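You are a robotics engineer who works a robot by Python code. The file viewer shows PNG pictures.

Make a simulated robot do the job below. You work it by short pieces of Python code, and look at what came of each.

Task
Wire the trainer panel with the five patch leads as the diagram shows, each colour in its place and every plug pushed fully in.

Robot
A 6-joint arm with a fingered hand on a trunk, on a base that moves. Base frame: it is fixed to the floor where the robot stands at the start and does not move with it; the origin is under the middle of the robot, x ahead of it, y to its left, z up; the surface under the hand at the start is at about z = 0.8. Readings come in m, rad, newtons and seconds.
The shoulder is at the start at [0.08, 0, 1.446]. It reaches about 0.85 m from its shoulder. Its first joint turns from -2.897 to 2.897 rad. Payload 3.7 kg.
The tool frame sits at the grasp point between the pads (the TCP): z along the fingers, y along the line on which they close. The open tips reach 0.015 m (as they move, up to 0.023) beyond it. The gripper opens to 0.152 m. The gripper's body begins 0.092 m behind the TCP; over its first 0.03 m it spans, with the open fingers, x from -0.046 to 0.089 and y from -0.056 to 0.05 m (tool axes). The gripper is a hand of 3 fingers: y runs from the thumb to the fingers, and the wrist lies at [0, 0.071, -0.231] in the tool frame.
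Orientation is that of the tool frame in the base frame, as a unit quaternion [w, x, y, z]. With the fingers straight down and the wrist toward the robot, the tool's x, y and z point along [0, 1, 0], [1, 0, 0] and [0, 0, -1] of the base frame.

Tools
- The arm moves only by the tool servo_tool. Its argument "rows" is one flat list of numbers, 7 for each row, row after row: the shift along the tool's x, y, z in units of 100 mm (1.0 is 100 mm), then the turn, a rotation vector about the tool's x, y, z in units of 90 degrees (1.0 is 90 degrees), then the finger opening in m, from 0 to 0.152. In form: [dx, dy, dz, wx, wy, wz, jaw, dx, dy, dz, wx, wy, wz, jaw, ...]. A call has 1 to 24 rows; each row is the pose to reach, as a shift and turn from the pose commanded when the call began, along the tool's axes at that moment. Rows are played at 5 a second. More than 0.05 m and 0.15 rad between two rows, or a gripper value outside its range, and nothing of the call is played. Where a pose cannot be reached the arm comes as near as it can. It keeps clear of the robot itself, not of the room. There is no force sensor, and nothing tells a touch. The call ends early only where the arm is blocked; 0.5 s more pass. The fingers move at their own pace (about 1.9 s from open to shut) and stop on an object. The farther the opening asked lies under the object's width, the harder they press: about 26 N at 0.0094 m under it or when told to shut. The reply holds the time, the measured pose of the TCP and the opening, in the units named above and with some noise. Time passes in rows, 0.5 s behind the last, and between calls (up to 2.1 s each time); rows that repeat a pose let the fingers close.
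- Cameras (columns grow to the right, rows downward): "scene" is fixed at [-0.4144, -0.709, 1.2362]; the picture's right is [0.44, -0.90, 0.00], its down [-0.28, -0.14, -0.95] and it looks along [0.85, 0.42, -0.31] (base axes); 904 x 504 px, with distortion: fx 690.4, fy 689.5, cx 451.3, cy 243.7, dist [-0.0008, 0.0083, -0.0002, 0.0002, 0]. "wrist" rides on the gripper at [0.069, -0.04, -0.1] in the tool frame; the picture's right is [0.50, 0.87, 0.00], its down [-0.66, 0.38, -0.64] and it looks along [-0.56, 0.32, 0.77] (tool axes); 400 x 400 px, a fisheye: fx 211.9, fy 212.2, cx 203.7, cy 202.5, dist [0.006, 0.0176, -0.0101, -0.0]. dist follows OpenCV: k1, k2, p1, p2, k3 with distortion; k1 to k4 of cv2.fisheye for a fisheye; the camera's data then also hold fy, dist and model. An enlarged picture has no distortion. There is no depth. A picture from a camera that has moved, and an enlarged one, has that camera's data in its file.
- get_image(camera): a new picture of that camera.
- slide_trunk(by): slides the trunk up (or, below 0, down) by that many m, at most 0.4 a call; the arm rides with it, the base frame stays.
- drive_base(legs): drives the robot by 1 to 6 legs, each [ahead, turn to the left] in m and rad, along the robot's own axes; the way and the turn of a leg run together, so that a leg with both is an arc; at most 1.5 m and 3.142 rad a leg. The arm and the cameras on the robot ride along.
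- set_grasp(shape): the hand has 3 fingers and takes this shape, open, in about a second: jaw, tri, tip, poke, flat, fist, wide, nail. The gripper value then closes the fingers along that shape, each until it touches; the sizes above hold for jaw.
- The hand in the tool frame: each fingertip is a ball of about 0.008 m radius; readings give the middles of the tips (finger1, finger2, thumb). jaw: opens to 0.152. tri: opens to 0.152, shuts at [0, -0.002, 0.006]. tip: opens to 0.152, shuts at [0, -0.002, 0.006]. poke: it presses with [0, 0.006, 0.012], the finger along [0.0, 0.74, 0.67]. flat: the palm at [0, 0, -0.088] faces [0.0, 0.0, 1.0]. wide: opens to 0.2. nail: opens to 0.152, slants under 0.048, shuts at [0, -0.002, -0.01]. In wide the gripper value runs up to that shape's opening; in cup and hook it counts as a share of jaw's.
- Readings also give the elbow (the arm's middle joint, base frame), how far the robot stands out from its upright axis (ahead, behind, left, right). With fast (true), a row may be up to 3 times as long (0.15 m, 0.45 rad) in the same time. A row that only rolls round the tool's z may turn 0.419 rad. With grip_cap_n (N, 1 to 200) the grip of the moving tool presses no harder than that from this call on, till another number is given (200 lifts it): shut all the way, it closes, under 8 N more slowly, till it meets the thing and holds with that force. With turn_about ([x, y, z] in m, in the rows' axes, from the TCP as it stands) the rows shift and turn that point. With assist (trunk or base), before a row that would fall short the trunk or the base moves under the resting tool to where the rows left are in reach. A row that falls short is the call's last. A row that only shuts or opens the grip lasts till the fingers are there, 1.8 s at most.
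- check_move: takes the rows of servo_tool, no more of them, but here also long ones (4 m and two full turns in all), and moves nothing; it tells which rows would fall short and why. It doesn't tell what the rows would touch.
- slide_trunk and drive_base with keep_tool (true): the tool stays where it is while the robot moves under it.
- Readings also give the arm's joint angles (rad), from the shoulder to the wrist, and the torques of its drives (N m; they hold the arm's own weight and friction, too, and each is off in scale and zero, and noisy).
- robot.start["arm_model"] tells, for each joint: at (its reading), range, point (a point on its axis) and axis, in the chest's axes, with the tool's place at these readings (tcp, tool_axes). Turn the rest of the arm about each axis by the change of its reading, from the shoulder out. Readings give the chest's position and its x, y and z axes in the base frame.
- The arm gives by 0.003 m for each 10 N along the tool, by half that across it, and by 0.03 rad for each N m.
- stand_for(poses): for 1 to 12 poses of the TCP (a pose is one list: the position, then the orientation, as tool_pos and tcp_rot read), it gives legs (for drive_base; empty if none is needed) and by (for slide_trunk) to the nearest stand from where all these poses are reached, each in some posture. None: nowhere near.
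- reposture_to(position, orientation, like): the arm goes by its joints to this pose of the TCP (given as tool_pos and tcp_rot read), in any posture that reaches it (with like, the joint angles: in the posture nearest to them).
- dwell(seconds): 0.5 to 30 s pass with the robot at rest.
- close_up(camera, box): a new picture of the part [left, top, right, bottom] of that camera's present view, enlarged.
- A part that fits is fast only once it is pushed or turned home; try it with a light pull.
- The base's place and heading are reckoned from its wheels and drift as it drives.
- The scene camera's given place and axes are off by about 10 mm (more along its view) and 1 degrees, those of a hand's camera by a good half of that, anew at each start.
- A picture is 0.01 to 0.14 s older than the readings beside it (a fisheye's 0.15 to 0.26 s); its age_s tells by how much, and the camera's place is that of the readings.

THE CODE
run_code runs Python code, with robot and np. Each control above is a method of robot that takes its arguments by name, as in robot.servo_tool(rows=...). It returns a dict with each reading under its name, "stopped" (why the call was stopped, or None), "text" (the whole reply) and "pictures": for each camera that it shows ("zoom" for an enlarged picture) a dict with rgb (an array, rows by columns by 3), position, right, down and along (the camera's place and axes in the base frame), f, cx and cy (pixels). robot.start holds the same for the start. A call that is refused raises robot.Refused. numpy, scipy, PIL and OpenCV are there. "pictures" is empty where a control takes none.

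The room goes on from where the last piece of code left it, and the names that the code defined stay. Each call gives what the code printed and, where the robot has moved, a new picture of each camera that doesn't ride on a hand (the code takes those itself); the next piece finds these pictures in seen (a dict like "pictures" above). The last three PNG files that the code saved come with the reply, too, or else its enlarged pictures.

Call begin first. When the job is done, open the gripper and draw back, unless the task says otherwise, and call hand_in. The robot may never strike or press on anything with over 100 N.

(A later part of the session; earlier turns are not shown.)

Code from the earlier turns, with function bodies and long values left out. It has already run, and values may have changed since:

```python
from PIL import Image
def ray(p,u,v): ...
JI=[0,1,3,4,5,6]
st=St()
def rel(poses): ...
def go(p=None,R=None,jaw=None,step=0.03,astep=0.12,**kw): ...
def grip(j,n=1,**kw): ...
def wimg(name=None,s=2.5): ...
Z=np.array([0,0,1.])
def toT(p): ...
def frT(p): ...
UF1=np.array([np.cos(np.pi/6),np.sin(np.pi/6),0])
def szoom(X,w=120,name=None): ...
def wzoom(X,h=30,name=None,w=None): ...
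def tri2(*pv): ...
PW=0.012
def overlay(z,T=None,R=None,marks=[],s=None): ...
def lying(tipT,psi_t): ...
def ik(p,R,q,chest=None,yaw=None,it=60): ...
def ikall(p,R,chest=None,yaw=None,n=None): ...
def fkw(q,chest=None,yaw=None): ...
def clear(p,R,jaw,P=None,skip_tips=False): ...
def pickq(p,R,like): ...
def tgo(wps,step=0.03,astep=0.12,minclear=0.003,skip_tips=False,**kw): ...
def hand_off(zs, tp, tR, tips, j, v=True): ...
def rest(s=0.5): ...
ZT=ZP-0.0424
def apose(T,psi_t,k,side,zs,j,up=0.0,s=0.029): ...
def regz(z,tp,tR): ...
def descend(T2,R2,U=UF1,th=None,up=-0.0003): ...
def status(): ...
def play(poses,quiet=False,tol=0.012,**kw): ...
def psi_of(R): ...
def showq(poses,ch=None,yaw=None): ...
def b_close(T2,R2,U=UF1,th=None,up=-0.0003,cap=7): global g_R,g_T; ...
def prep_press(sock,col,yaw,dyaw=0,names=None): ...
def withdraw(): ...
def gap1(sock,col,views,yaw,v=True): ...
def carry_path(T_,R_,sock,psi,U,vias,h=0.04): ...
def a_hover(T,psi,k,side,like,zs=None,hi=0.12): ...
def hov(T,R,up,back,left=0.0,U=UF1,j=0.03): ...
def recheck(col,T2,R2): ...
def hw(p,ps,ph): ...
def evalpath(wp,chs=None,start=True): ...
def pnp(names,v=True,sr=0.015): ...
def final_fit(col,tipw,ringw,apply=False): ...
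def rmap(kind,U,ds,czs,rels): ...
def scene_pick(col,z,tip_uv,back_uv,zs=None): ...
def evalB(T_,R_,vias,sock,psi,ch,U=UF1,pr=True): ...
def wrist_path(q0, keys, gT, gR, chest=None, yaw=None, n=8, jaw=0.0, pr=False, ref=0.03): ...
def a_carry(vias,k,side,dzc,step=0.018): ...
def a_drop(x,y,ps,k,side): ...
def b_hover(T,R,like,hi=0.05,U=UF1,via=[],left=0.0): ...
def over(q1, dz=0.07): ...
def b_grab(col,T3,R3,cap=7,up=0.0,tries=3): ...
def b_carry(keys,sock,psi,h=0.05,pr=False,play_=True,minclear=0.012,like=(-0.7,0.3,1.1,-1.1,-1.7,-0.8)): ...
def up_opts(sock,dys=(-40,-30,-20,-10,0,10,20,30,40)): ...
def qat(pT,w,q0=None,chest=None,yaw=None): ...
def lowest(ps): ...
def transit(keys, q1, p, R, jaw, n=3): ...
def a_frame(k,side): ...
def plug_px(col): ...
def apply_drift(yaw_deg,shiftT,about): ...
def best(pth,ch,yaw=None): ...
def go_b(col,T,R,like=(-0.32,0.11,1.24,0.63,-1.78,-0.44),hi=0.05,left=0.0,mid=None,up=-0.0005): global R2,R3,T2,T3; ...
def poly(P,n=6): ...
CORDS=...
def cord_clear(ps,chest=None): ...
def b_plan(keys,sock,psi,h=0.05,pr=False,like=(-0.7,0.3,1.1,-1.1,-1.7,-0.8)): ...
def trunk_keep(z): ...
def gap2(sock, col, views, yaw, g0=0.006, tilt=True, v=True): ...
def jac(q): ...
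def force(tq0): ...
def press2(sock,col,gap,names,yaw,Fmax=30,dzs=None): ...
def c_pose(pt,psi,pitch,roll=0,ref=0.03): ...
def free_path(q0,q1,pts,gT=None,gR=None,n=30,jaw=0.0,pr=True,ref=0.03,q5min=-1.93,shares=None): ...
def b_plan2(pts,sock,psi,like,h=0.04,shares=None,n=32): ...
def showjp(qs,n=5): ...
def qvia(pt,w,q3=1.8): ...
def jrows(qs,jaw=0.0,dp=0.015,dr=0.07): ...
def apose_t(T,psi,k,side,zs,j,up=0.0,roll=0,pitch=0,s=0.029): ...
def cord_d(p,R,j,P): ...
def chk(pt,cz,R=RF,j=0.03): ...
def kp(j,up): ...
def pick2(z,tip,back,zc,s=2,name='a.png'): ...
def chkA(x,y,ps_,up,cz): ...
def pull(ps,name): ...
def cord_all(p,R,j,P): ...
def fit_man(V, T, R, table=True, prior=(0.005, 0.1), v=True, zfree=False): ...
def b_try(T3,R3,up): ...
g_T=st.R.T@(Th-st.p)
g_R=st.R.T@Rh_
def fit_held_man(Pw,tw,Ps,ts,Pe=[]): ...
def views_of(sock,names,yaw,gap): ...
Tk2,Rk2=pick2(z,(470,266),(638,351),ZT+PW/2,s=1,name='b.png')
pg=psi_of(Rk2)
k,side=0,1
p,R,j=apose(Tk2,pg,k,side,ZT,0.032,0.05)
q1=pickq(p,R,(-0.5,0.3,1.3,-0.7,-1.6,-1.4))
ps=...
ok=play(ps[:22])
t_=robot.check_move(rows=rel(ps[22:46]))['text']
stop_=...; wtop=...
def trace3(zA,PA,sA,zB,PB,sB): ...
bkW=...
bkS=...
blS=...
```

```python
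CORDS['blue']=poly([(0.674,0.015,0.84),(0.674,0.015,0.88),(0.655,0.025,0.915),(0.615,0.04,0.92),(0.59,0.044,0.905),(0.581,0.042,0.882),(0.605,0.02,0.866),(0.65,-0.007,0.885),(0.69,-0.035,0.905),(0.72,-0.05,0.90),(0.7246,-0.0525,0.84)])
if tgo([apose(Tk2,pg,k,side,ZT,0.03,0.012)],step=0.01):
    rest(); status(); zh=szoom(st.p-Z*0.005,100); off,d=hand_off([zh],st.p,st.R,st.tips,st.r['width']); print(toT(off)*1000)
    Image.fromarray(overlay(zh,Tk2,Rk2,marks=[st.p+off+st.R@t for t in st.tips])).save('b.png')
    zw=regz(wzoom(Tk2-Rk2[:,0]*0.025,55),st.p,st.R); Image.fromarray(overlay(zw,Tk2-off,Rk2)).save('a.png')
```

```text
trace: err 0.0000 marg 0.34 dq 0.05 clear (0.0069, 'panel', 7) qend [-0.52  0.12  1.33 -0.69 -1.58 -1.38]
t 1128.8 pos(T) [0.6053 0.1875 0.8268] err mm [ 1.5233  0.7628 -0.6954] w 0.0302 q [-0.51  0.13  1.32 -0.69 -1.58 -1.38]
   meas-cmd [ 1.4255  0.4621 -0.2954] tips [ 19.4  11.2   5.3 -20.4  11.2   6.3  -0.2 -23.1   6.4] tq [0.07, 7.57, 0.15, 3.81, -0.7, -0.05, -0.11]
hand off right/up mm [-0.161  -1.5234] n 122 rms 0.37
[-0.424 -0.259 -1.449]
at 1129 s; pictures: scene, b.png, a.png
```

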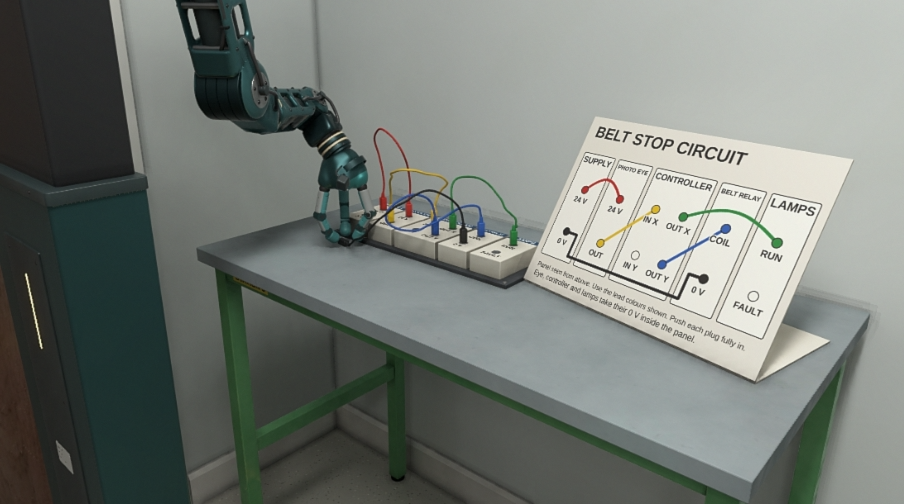

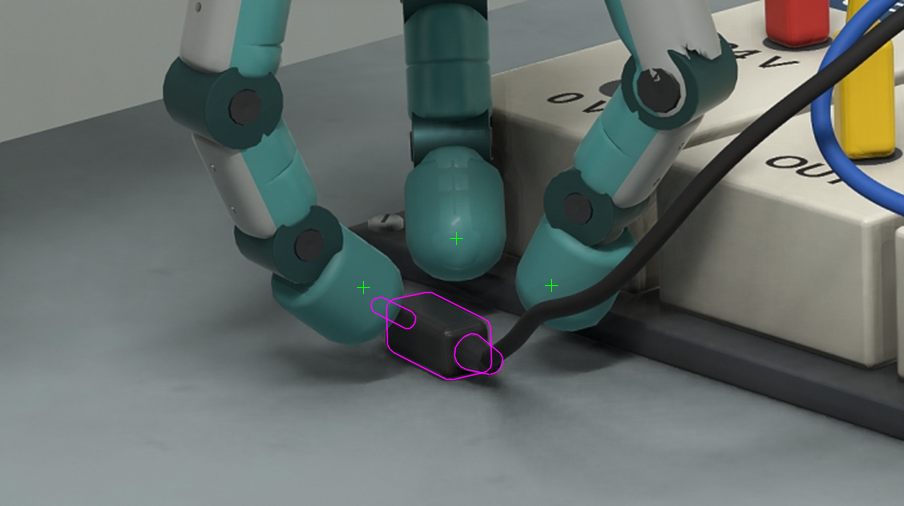

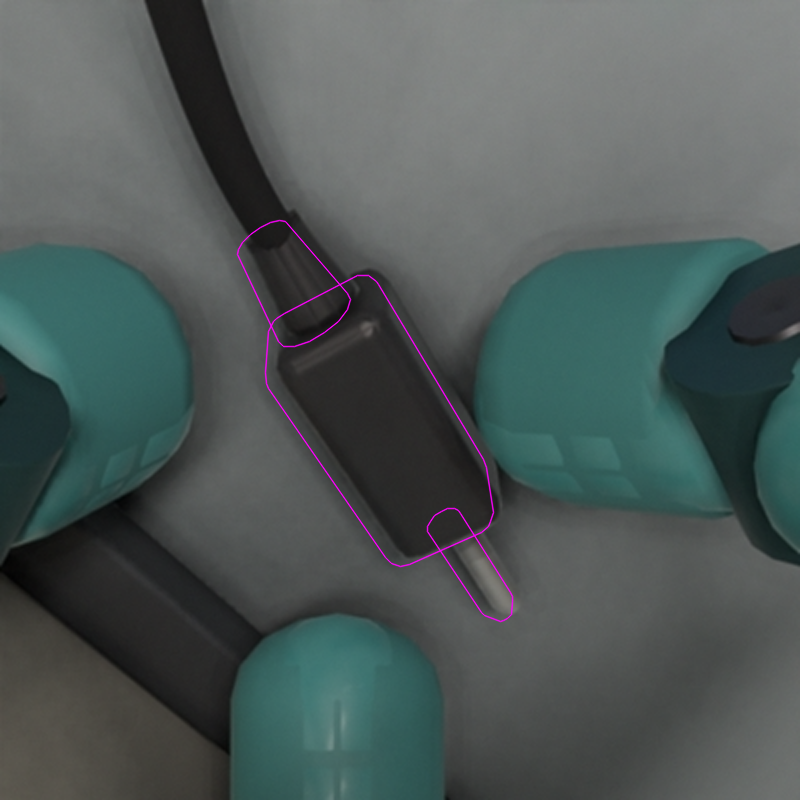

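```python
T2,R2=pick2(zw,(508,611),(272,229),ZT+PW/2+0.001,name=None)
zs_=T2[2]-PW/2; ps_=psi_of(R2)
go(*apose(T2,ps_,k,side,zs_,0.027,0.0003),step=0.006,quiet=True); grip(0.0,3,grip_cap_n=6,quiet=True); print('w',st.r['width'],st.tips.ravel()*1000)
go(st.p+Z*0.01+frT([-0.004,0,0]),step=0.005,quiet=True); print('w',st.r['width'],st.tips.ravel()*1000); dzc=zs_-ZT
if st.r['width']>0.01 and a_carry([(0.568,0.255,80,0.008)],k,side,dzc,step=0.008):
    rest(); status(); szoom(frT([0.62,0.1,0.87]),260,'a.png'); wimg('b.png',2)
for x,y,ps_ in ((0.568,0.255,80),(0.568,0.255,90),(0.568,0.265,85)):
    T_,R_=lying((x,y),ps_)
    for up,back in ((0.035,0.022),(0.022,0.025),(0,0)):
        p,R,j=hov(T_,R_,up,back); S=[s for s in ikall(p,R) if s[4]<0]; print((x,y,ps_),[np.round(s,2) for s in S],clear(p,R,j,None,True),S and cord_all(p,R,j,fkw(S[0])[2]))
```

```text
length 49.7 (model 49.4) tip(T) [0.6051 0.216  0.8065] psi 79.3
w 0.0145 [ 14.9   9.3   6.3 -10.2   6.4   5.3   0.  -13.7   5.7]
w 0.0146 [ 14.9   9.3   6.3 -11.2   6.8   4.6   0.  -13.7   5.7]
trace: err 0.0001 marg 0.33 dq 0.02 clear (0.0211, 'panel', 8) qend [-0.67  0.1   1.36 -0.66 -1.68 -1.26]
t 1134.5 pos(T) [0.5676 0.2253 0.8233] err mm [ 0.5758 -0.6649 -1.1954] w 0.0143 q [-0.67  0.1   1.35 -0.66 -1.67 -1.25]
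   meas-cmd [ 0.7772 -0.8635 -1.1954] tips [ 14.9   9.3   6.3 -11.2   6.8   4.6   0.  -13.7   5.7] tq [0.05, 7.45, 0.09, 3.09, -0.67, -0.05, -0.1]
(0.568, 0.255, 80) [array([ 0.17,  0.08,  1.26,  0.45, -1.97, -0.78])] (0.0491, 'table', 8) {'black': (0.016, 9)}
(0.568, 0.255, 80) [array([ 0.18,  0.1 ,  1.19,  0.43, -1.92, -0.81])] (0.0361, 'table', 8) {'blue': (0.029, 20), 'black': (0.009, 9)}
(0.568, 0.255, 80) [array([ 0.1 ,  0.14,  1.04,  0.46, -1.79, -0.79])] (0.0141, 'table', 8) {'blue': (0.022, 21), 'black': (0.005, 9)}
(0.568, 0.255, 90) [array([ 0.13,  0.2 ,  1.1 ,  0.36, -1.98, -0.92])] (0.0339, 'panel', 9) {'blue': (0.023, 18), 'black': (0.011, 11)}
(0.568, 0.255, 90) [array([ 0.14,  0.23,  1.02,  0.34, -1.92, -0.95])] (0.0287, 'panel', 9) {'blue': (0.015, 20), 'yellow': (0.025, 21), 'black': (0.001, 10)}
(0.568, 0.255, 90) [array([ 0.07,  0.26,  0.86,  0.38, -1.79, -0.93])] (0.0141, 'table', 8) {'blue': (0.018, 20), 'yellow': (0.004, 21), 'black': (0.001, 11)}
(0.568, 0.265, 85) [array([ 0.12,  0.14,  1.19,  0.42, -1.97, -0.82])] (0.0415, 'panel', 9) {'black': (0.02, 9)}
(0.568, 0.265, 85) [array([ 0.13,  0.16,  1.11,  0.41, -1.92, -0.85])] (0.0361, 'table', 8) {'blue': (0.026, 20), 'black': (0.009, 9)}
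(0.568, 0.265, 85) [array([ 0.06,  0.2 ,  0.96,  0.44, -1.79, -0.83])] (0.0141, 'table', 8) {'blue': (0.023, 21), 'yellow': (0.017, 21), 'black': (0.008, 11)}
at 1135 s; pictures: scene, a.png, b.png
```

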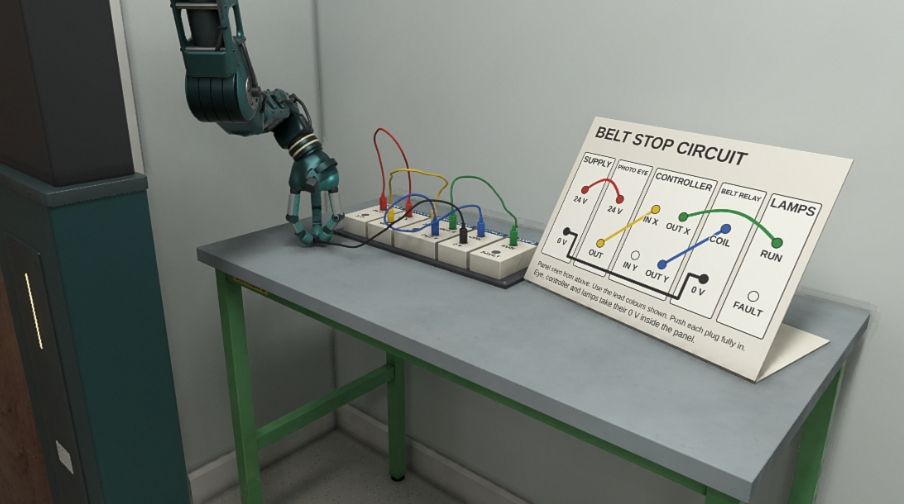

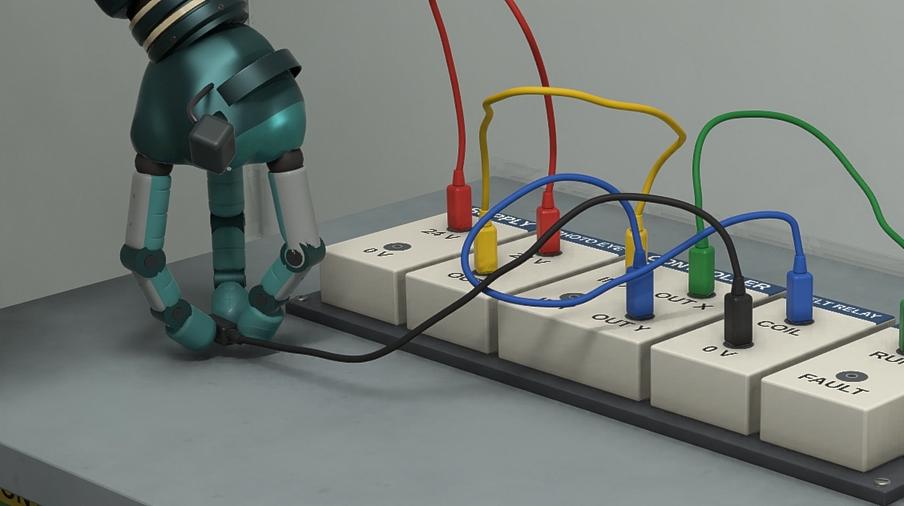

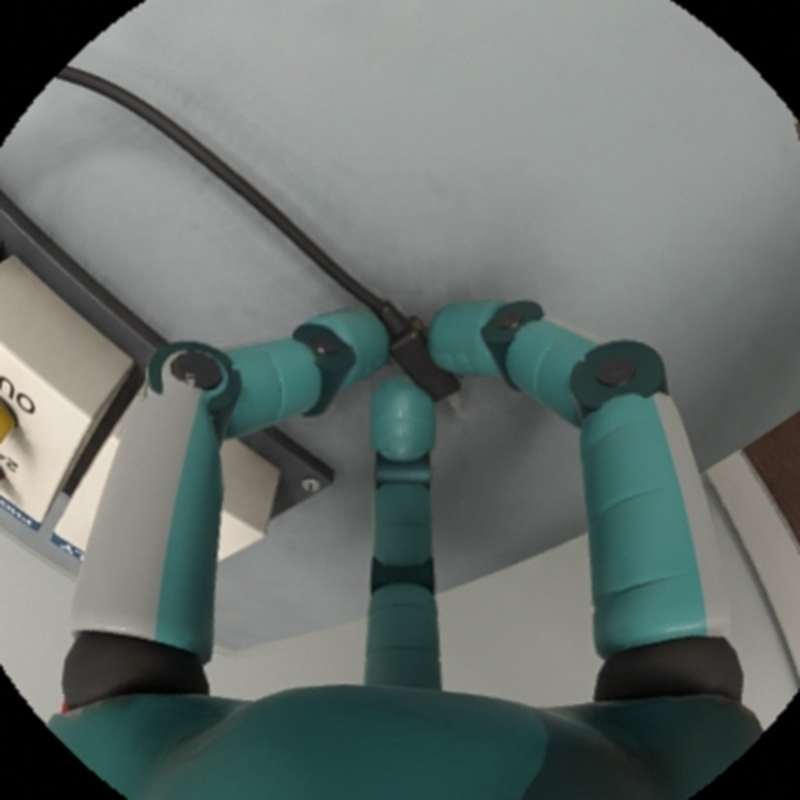

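```python
ok=a_drop(0.568,0.258,78,k,side); zw=regz(wzoom(frT([0.565,0.232,0.805]),50),st.p,st.R); Image.fromarray(overlay(zw)).save('a.png'); z=szoom(frT([0.565,0.232,0.81]),80,'b.png')
```

```text
hand off right/up mm [ 0.1222 -1.5341] n 68 rms 0.29
dz 1.5
trace: err 0.0001 marg 0.33 dq 0.03 clear (0.0355, 'table', 2) qend [-0.68  0.11  1.31 -0.65 -1.68 -1.21]
t 1136.4 pos(T) [0.5669 0.2289 0.8178] err mm [ 1.0215 -0.1802 -0.1544] w 0.0145 q [-0.68  0.12  1.3  -0.65 -1.68 -1.2 ]
t 1139.8 pos(T) [0.5672 0.2282 0.8563] err mm [ 1.1272 -0.9795 -1.6544] w 0.0594 q [-0.68  0.09  1.49 -0.67 -1.8  -1.31]
at 1140 s; pictures: scene, a.png, b.png
```

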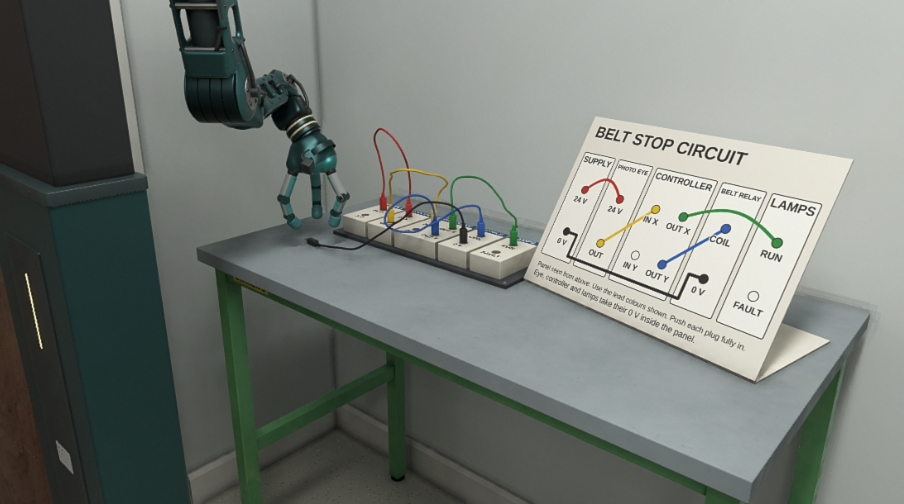

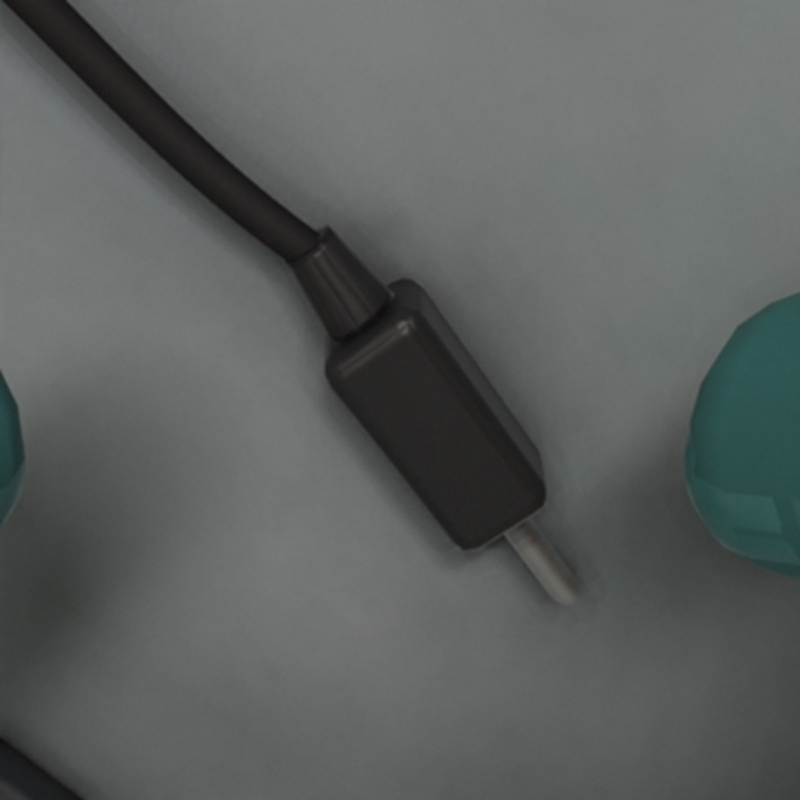

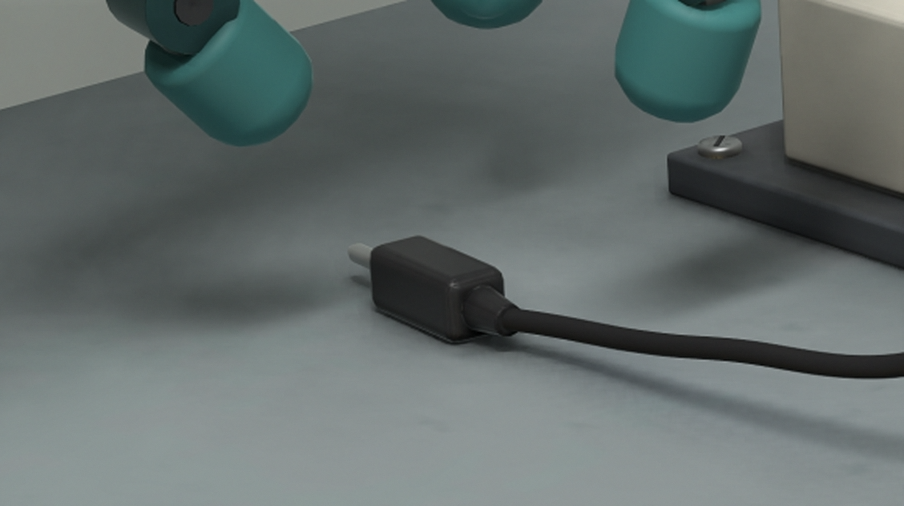

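```python
Tg,Rg=pick2(z,(354,252),(509,320),ZT+PW/2,s=1,name=None); Tw,Rw=pick2(zw,(569,598),(310,247),ZT+PW/2+0.0015)
Tg,Rg=fit_man([(z,1,(0,0),[(372,255),(373,300),(415,326),(452,341),(420,236),(460,254),(497,272),(503,290)],(354,252))],Tg,Rw); Image.fromarray(overlay(z,Tg,Rg)).save('b.png')
CORDS['black']=poly([(0.674,-0.053,0.84),(0.674,-0.053,0.885),(0.65,-0.02,0.915),(0.6,0.02,0.90),(0.575,0.07,0.85),(0.565,0.125,0.812),(0.563,0.205,0.806)])
trunk_keep(1.47); go(st.p+Z*0.012,jaw=0.03,quiet=True)
p,Rh,j=hov(Tg,Rg,0.04,0.02); q1=pickq(p,Rh,(0.15,0.1,1.2,0.45,-1.9,-0.8)); print(q1,[np.round(s,2) for s in ikall(*hov(Tg,Rg,0,0)[:2])])
ps=transit([((0.555,0.225,0.875),0.5)],q1,p,Rh,0.03)
if ps: cord_clear(ps+[hov(Tg,Rg,0,0)]); print(len(ps),robot.check_move(rows=rel(ps[-23:]+[hov(Tg,Rg,0,0)]))['text'])
```

```text
length 48.3 (model 49.4) tip(T) [0.5624 0.2589 0.8055] psi 84.8
length 49.2 (model 49.4) tip(T) [0.5622 0.2607 0.807 ] psi 83.9
res mm [-0.33 -0.09 -0.44 -0.76  0.05 -0.28 -0.38 -0.07 -0.05  0.1   0.08] tip(T) [0.5625 0.2585 0.8055] psi 83.3 a [0.1164 0.9932 0.    ]
base(T) [0.2058 0.0953 0.    ] yaw_t -0.8 chest z 1.4689 tcp(T) [0.5673 0.2283 0.8558] stopped None
[ 0.1422  0.1042  1.206   0.4249 -1.9459 -0.8177] [array([ 0.08,  0.18,  0.93,  0.44, -1.74, -0.85])]
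trace: err 0.0002 marg 0.06 dq 0.08 clear (0.0408, 'table', 12) qend [ 0.14  0.1   1.21  0.42 -1.95 -0.82]
rows 19 lowest points [[0.57, 0.2, 0.85], [0.57, 0.2, 0.85], [0.56, 0.21, 0.85], [0.55, 0.21, 0.85], [0.55, 0.21, 0.85], [0.54, 0.21, 0.85], [0.54, 0.21, 0.84], [0.54, 0.21, 0.84], [0.54, 0.21, 0.84], [0.58, 0.2, 0.84]]
   red (0.1, 'row', 19, 'sphere', 21, [0.74, 0.14, 0.96])
   blue (0.022, 'row', 19, 'sphere', 21, [0.62, 0.04, 0.92])
   green (0.097, 'row', 19, 'sphere', 21, [0.74, 0.03, 0.94])
   yellow (0.03, 'row', 19, 'sphere', 21, [0.68, 0.09, 0.98])
   black (0.017, 'row', 19, 'sphere', 7, [0.56, 0.2, 0.81])
19 every row is in reach
fingertips at the last pose, as now bent (base frame): [[0.607, 0.085, 0.837], [0.619, 0.054, 0.807], [0.577, 0.071, 0.808]]
at 1142 s; pictures: scene, a.png, b.png
```

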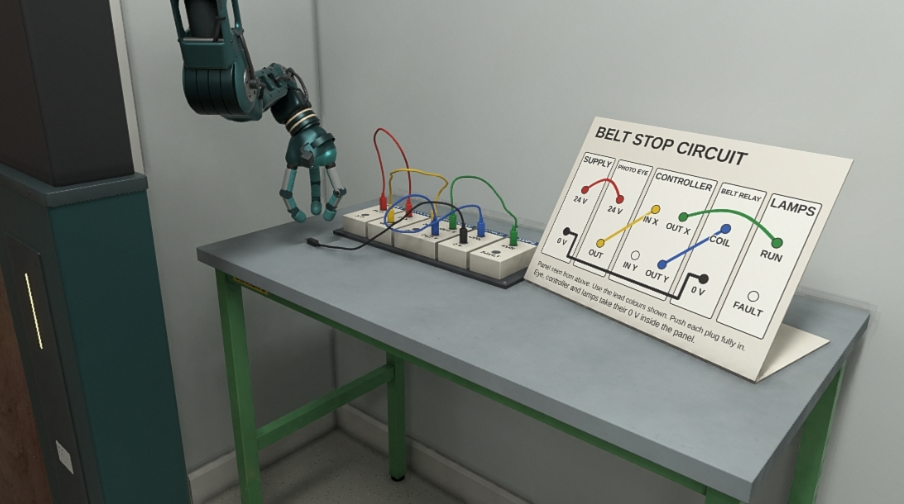

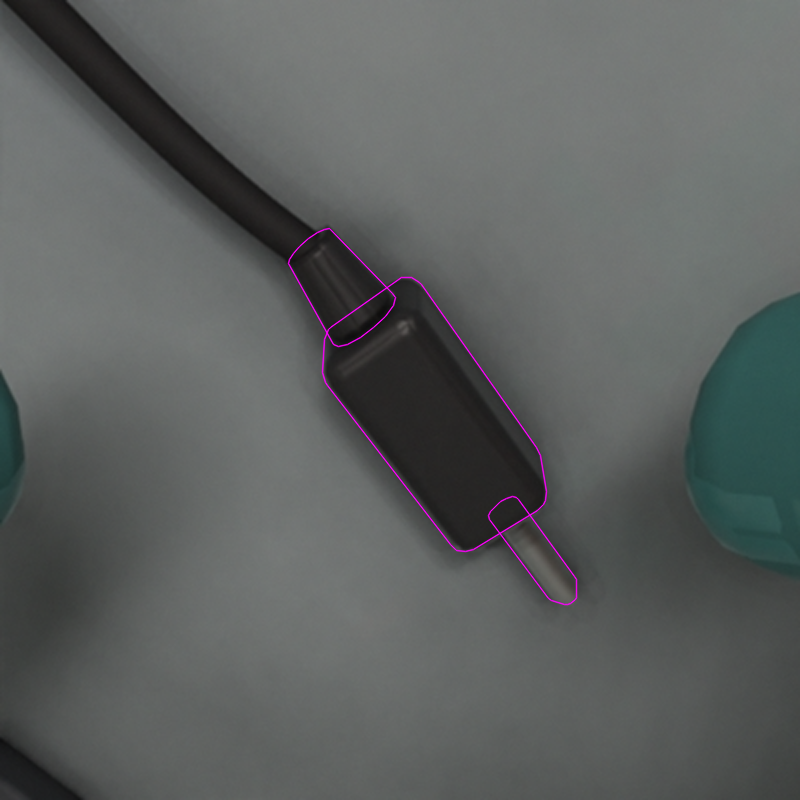

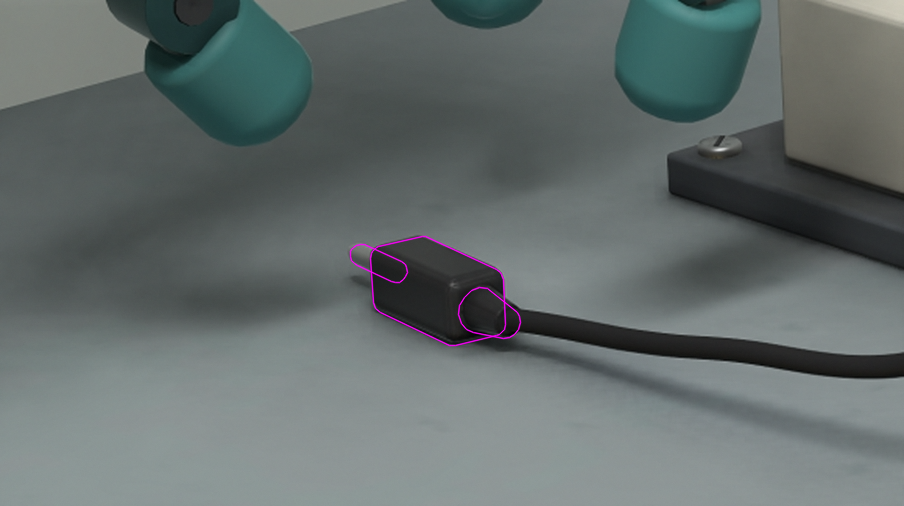

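```python
if ps and play(ps) and tgo([hov(Tg,Rg,0.02,0.02)],step=0.012):
    rest(); status(); zh=szoom((st.p+Tg)/2,110); off,d=hand_off([zh],st.p,st.R,st.tips,st.r['width']); print(toT(off)*1000)
    Image.fromarray(overlay(zh,Tg,Rg,marks=[st.p+off+st.R@t for t in st.tips])).save('b.png')
    zw=regz(wzoom(Tg-Rg[:,0]*0.025,50),st.p,st.R); Image.fromarray(overlay(zw,Tg-off,Rg)).save('a.png')
```

```text
t 1146.0 pos(T) [0.5576 0.2085 0.8611] err mm [ 0.6661 -0.9484 -0.8515] w 0.0288 q [ 0.15  0.12  1.18  0.42 -1.94 -0.82]
trace: err 0.0000 marg 0.10 dq 0.06 clear (0.0217, 'table', 6) qend [ 0.14  0.13  1.08  0.41 -1.86 -0.86]
t 1146.8 pos(T) [0.5582 0.2082 0.8412] err mm [ 1.1696 -1.4448 -0.7515] w 0.0288 q [ 0.14  0.15  1.06  0.41 -1.86 -0.86]
   meas-cmd [ 0.9689 -1.3462 -0.6515] tips [ 20.2  11.3   6.4 -19.5  10.9   6.7  -0.7 -23.1   7.2] tq [0.01, 6.87, 0.22, 3.31, 0.71, -0.4, -0.22]
hand off right/up mm [ 0.959  -0.2029] n 98 rms 0.29
[ 0.725  -0.6307 -0.1935]
at 1147 s; pictures: scene, b.png, a.png
```

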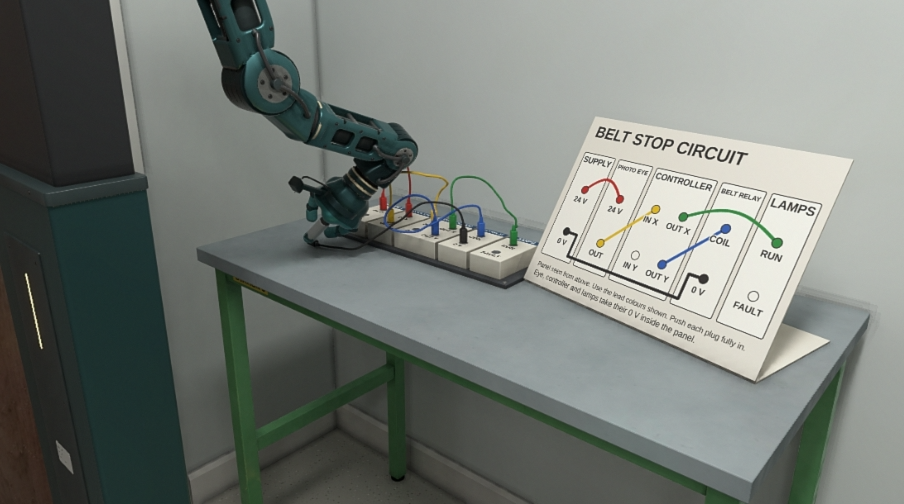

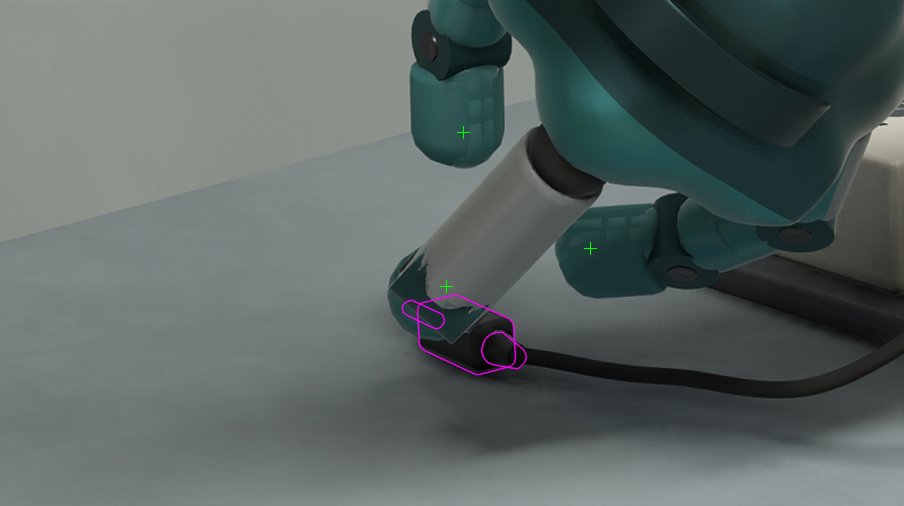

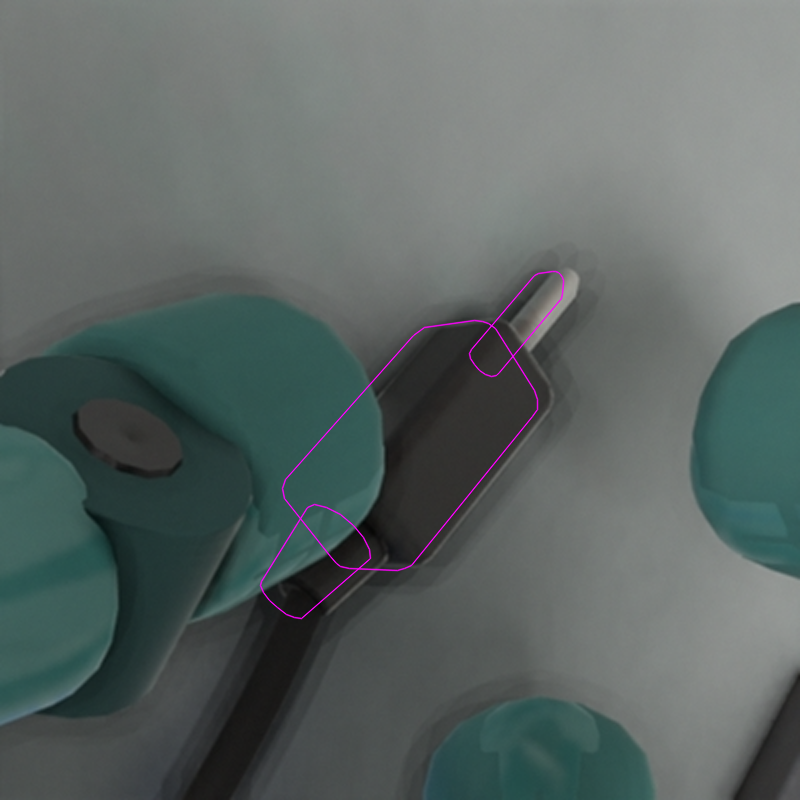

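```python
T0_=Tg-off; T0_[2]=0.8052
T2,R2=fit_man([(zw,2,(0,0),[(410,356),(440,324),(470,321),(500,319),(530,358),(554,398),(490,486),(428,564),(395,568),(328,614),(360,591)],(571,274))],T0_,Rg); Image.fromarray(overlay(zw,T2,R2)).save('c.png')
if descend(T2,R2,up=0.0):
    rest(); status(); zw=regz(wzoom(T2-R2[:,0]*0.028,45),st.p,st.R); Image.fromarray(overlay(zw,T2,R2)).save('a.png'); szoom(T2-R2[:,0]*0.04,100,'b.png')
```

```text
res mm [ 0.08  0.2   0.06 -0.02 -0.16 -0.04 -0.12 -0.1   0.14 -0.04  0.41  0.09 -0.21 -0.05] tip(T) [0.5633 0.2614 0.8052] psi 84.5 a [0.0965 0.9953 0.    ]
trace: err 0.0002 marg 0.16 dq 0.05 clear (0.0135, 'table', 8) qend [ 0.07  0.2   0.9   0.43 -1.73 -0.86]
t 1148.8 pos(T) [0.5609 0.2317 0.8209] err mm [0.6948 0.2588 0.0319] w 0.0259 q [ 0.07  0.21  0.89  0.43 -1.73 -0.86]
   meas-cmd [ 0.6948  0.2588 -0.1681] tips [ 18.5   9.7   6.2 -17.7   9.8   5.5   0.1 -21.3   6. ] tq [0.41, 7.18, 0.01, 2.42, 0.34, -0.14, -0.12]
at 1149 s; pictures: scene, c.png, a.png, b.png
```

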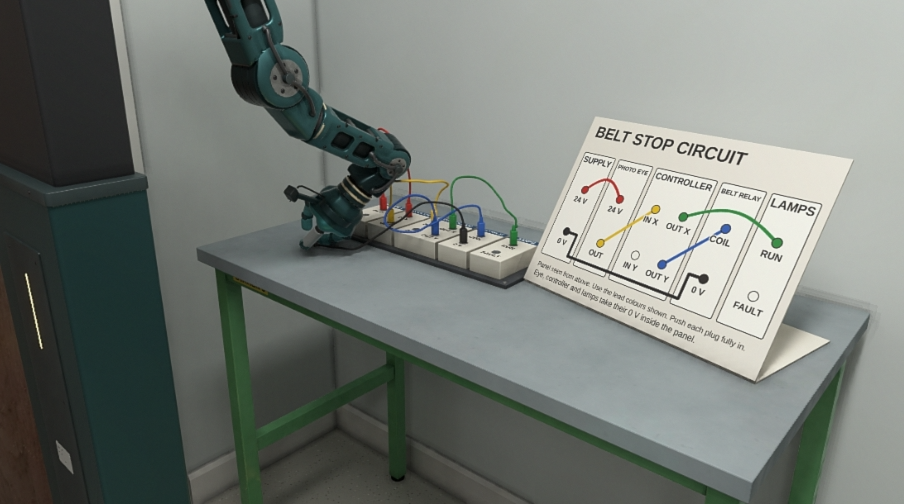

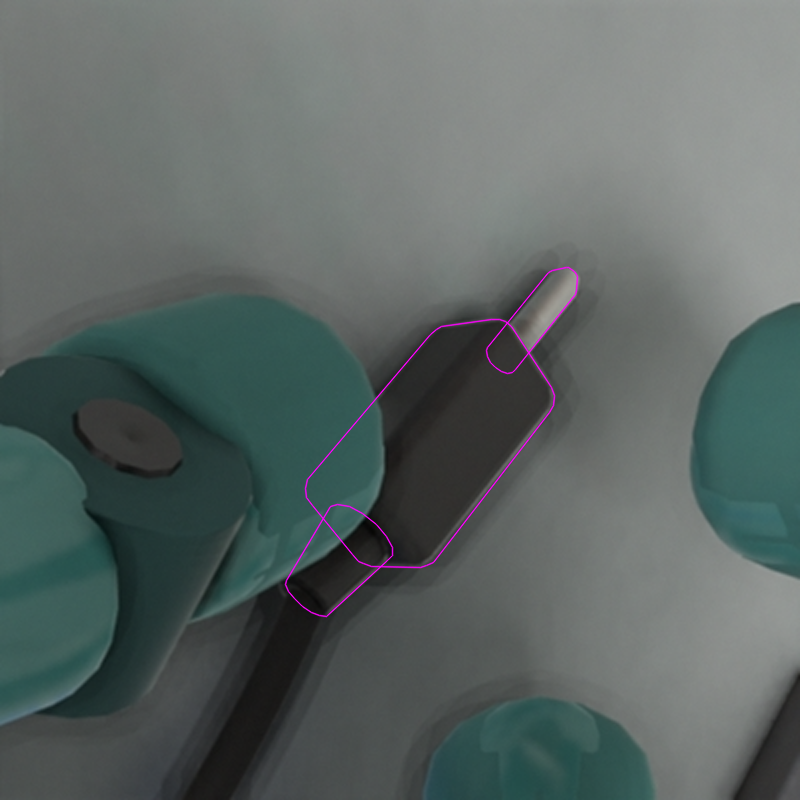

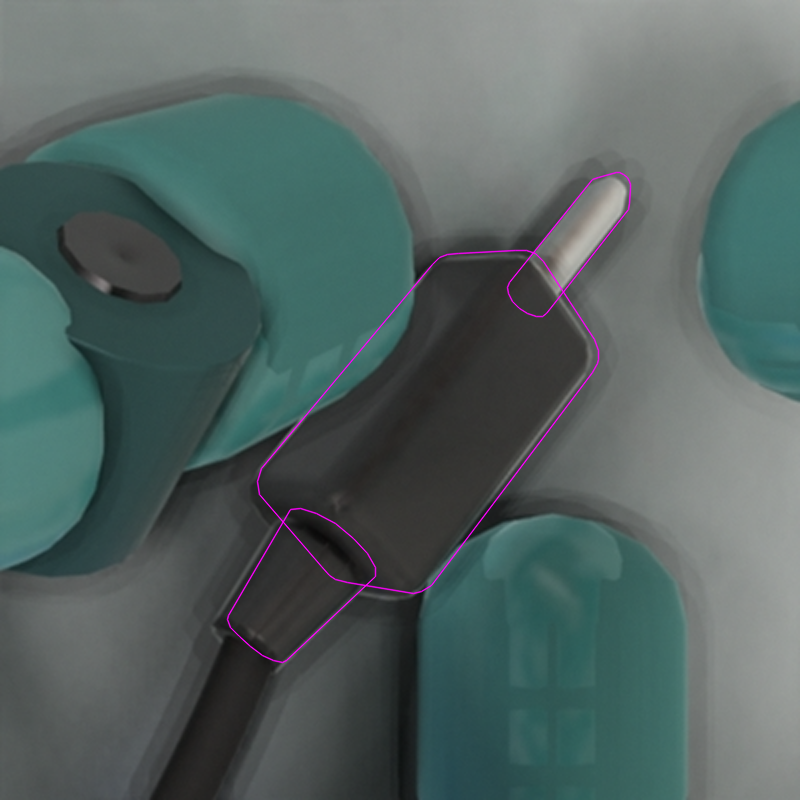

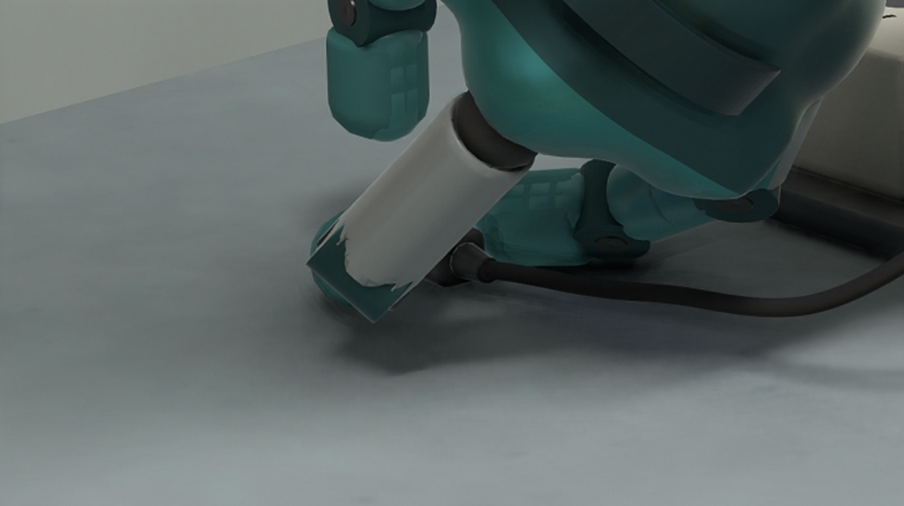

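```python
T3=T2-R2[:,0]*0.0004; R3=R2
ok,zw,zs=b_try(T3,R3,0.0)
```

```text
tips [  9.4   5.9   3.9 -11.9   7.5   5.4   0.3 -16.5   5. ]
t 1152.3 pos(T) [0.5601 0.2269 0.8186] err mm [-0.4883 -1.8418  0.3915] w 0.0169 q [ 0.08  0.22  0.86  0.43 -1.72 -0.87]
tips [  9.4   5.9   3.9 -11.9   7.5   5.4   0.  -15.3   5.4]
  r3 5.6 tips [  4.9   2.8   0.6 -10.8   6.5   5.1   0.  -15.3   5.4]
side distance 0.024330433617179945
True
   meas-cmd [-0.1969 -0.6397 -0.0085] tips [  8.7   4.6   3.6 -12.5   7.    4.7  -0.1 -16.1   6.3] tq [0.08, 7.69, 0.06, 2.67, 0.84, -0.42, -0.23]
at 1156 s; pictures: scene, a.png, b.png
```

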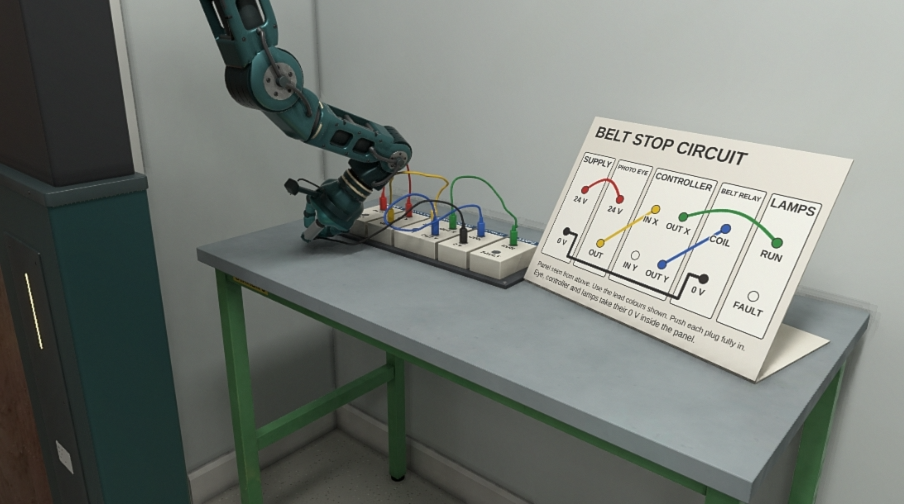

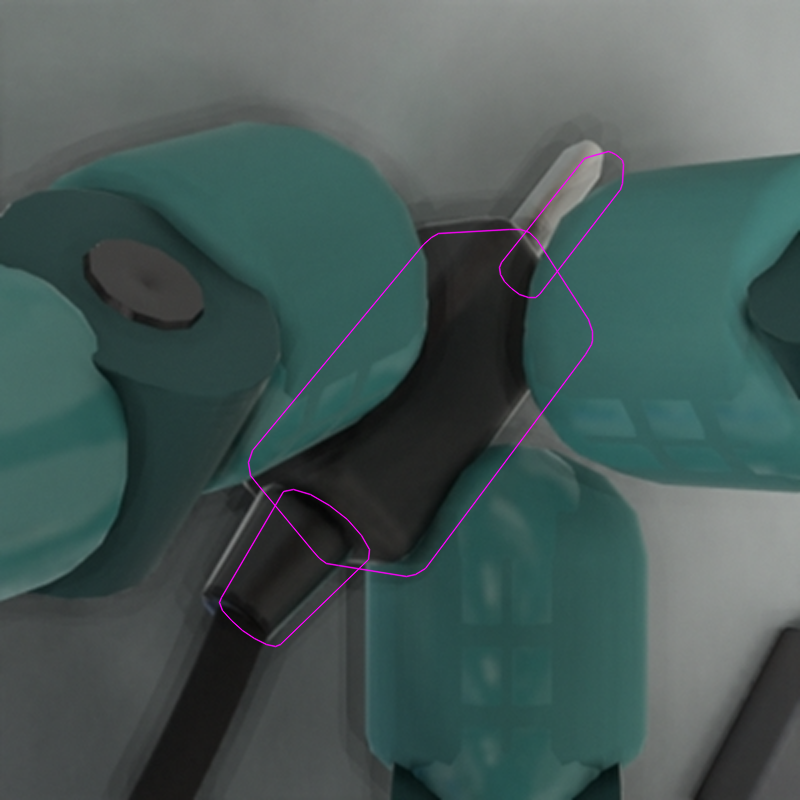

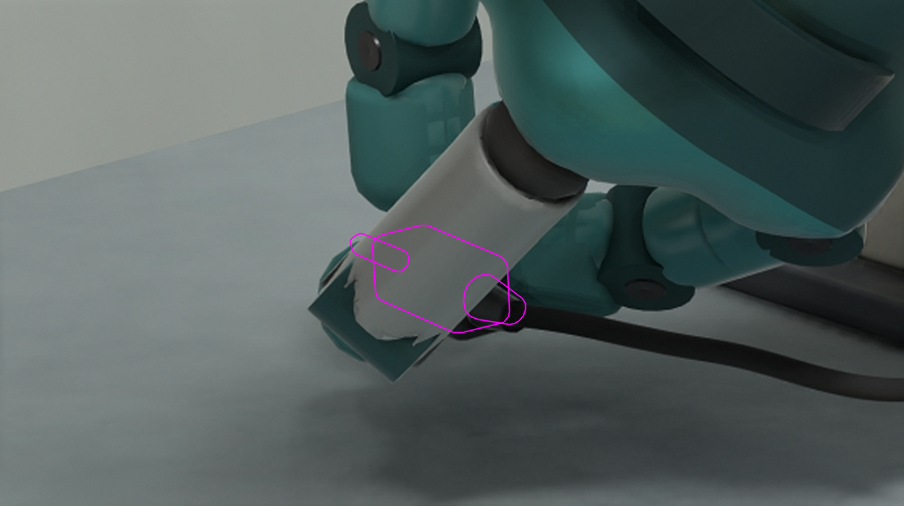

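```python
for cap in (7,8,9):
    grip(0.0,2,grip_cap_n=cap,quiet=True); r3=st.tips[0]@UF1; print(cap,'r3 %.1f'%(r3*1000),st.tips.ravel()*1000)
    if r3<0.0072: break
rest(); status()
zw=regz(wzoom(st.p+st.R@(g_T-g_R[:,0]*0.03),45),st.p,st.R); Image.fromarray(overlay(zw,st.p+st.R@g_T,st.R@g_R)).save('a.png'); zs=szoom(st.p-Z*0.008,80); Image.fromarray(overlay(zs,st.p+st.R@g_T,st.R@g_R)).save('b.png')
```

```text
7 r3 9.8 [  8.7   4.6   3.6 -12.5   7.    4.7  -0.1 -16.1   6.3]
8 r3 9.8 [  8.7   4.6   3.6 -12.5   7.    4.7  -0.7 -14.7   6.8]
9 r3 7.8 [  7.1   3.3   2.6 -11.3   7.2   4.6  -0.7 -14.7   6.8]
   meas-cmd [-0.0961 -0.739  -0.1085] tips [  7.1   3.3   2.6 -10.7   6.2   5.5  -0.7 -14.7   6.8] tq [0.74, 7.8, 0.0, 3.0, 0.84, -0.43, -0.09]
at 1159 s; pictures: scene, a.png, b.png
```

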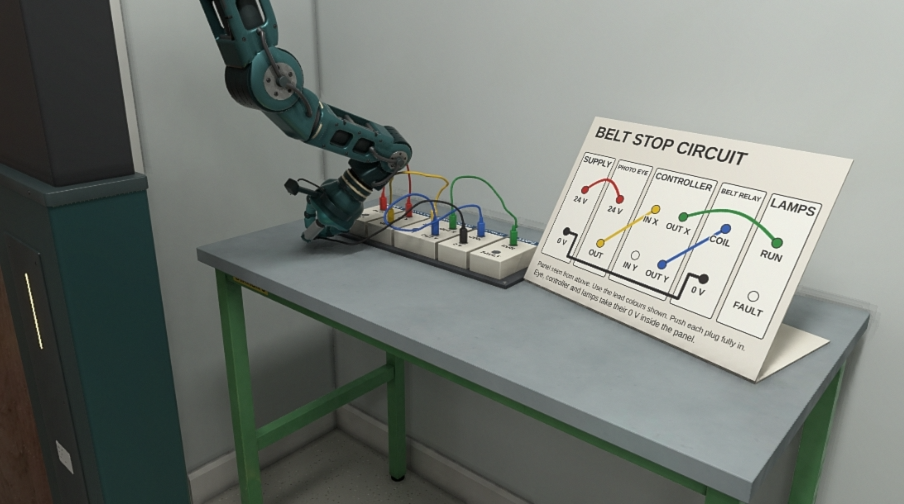

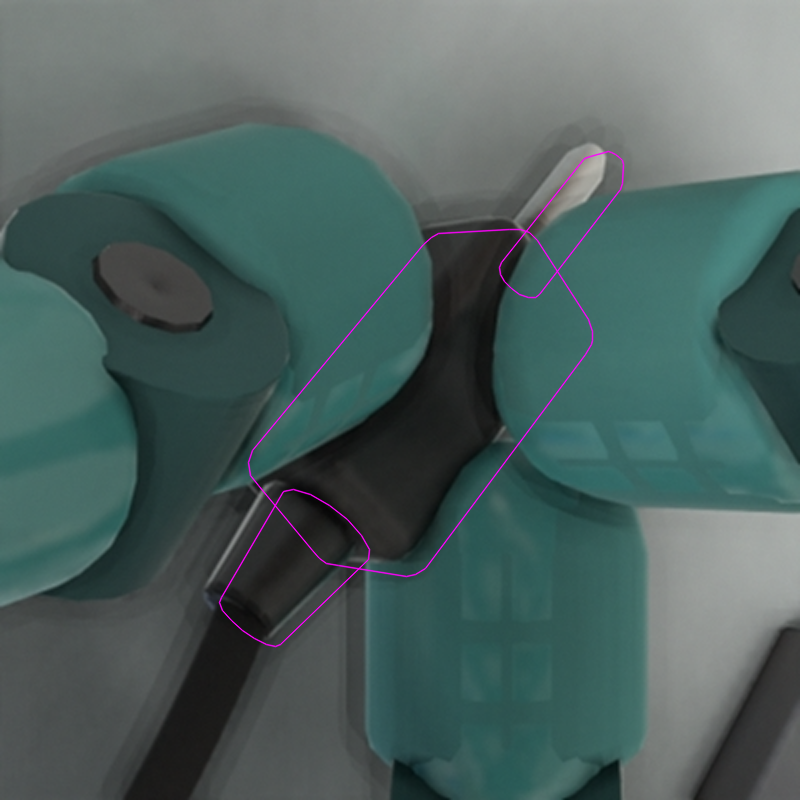

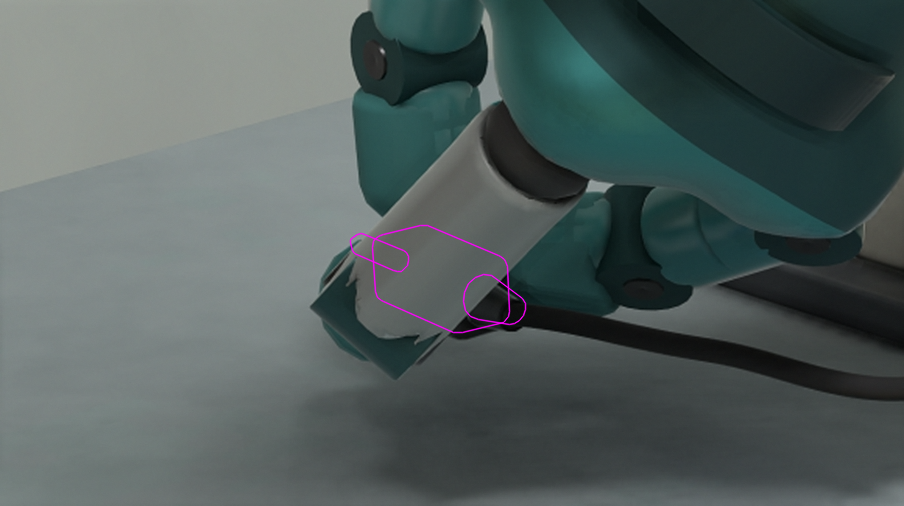

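```python
go(st.p-Z*0.012,step=0.006,quiet=True)
for cap in (10,11):
    grip(0.0,2,grip_cap_n=cap,quiet=True); r3=st.tips[0]@UF1; print(cap,'r3 %.1f'%(r3*1000),st.tips.ravel()*1000)
    if r3<0.0066: break
rest(); rest(); status(); go(st.p+Z*0.012,step=0.004,quiet=True); rest(); status()
zw=regz(wzoom(st.p+st.R@(g_T-g_R[:,0]*0.03),45),st.p,st.R); Image.fromarray(overlay(zw,st.p+st.R@g_T,st.R@g_R)).save('a.png'); zs=szoom(st.p-Z*0.008,80); Image.fromarray(overlay(zs,st.p+st.R@g_T,st.R@g_R)).save('b.png')
```

```text
10 r3 7.8 [  7.1   3.3   2.6 -11.7   6.1   6.   -0.7 -14.7   6.8]
11 r3 7.8 [  7.1   3.3   2.6 -11.2   6.8   5.   -0.7 -14.7   6.8]
   meas-cmd [ 1.6995 -0.1262  0.3915] tips [  7.1   3.3   2.6 -11.2   6.8   5.   -0.7 -14.7   6.8] tq [0.02, 7.56, 0.74, 2.53, 0.73, -0.37, -0.19]
   meas-cmd [-0.404   0.3588 -1.7085] tips [  7.1   3.3   2.6 -10.3   6.9   5.4  -0.7 -14.7   6.8] tq [0.59, 7.77, 0.26, 3.04, 0.82, -0.42, -0.23]
at 1165 s; pictures: scene, a.png, b.png
```

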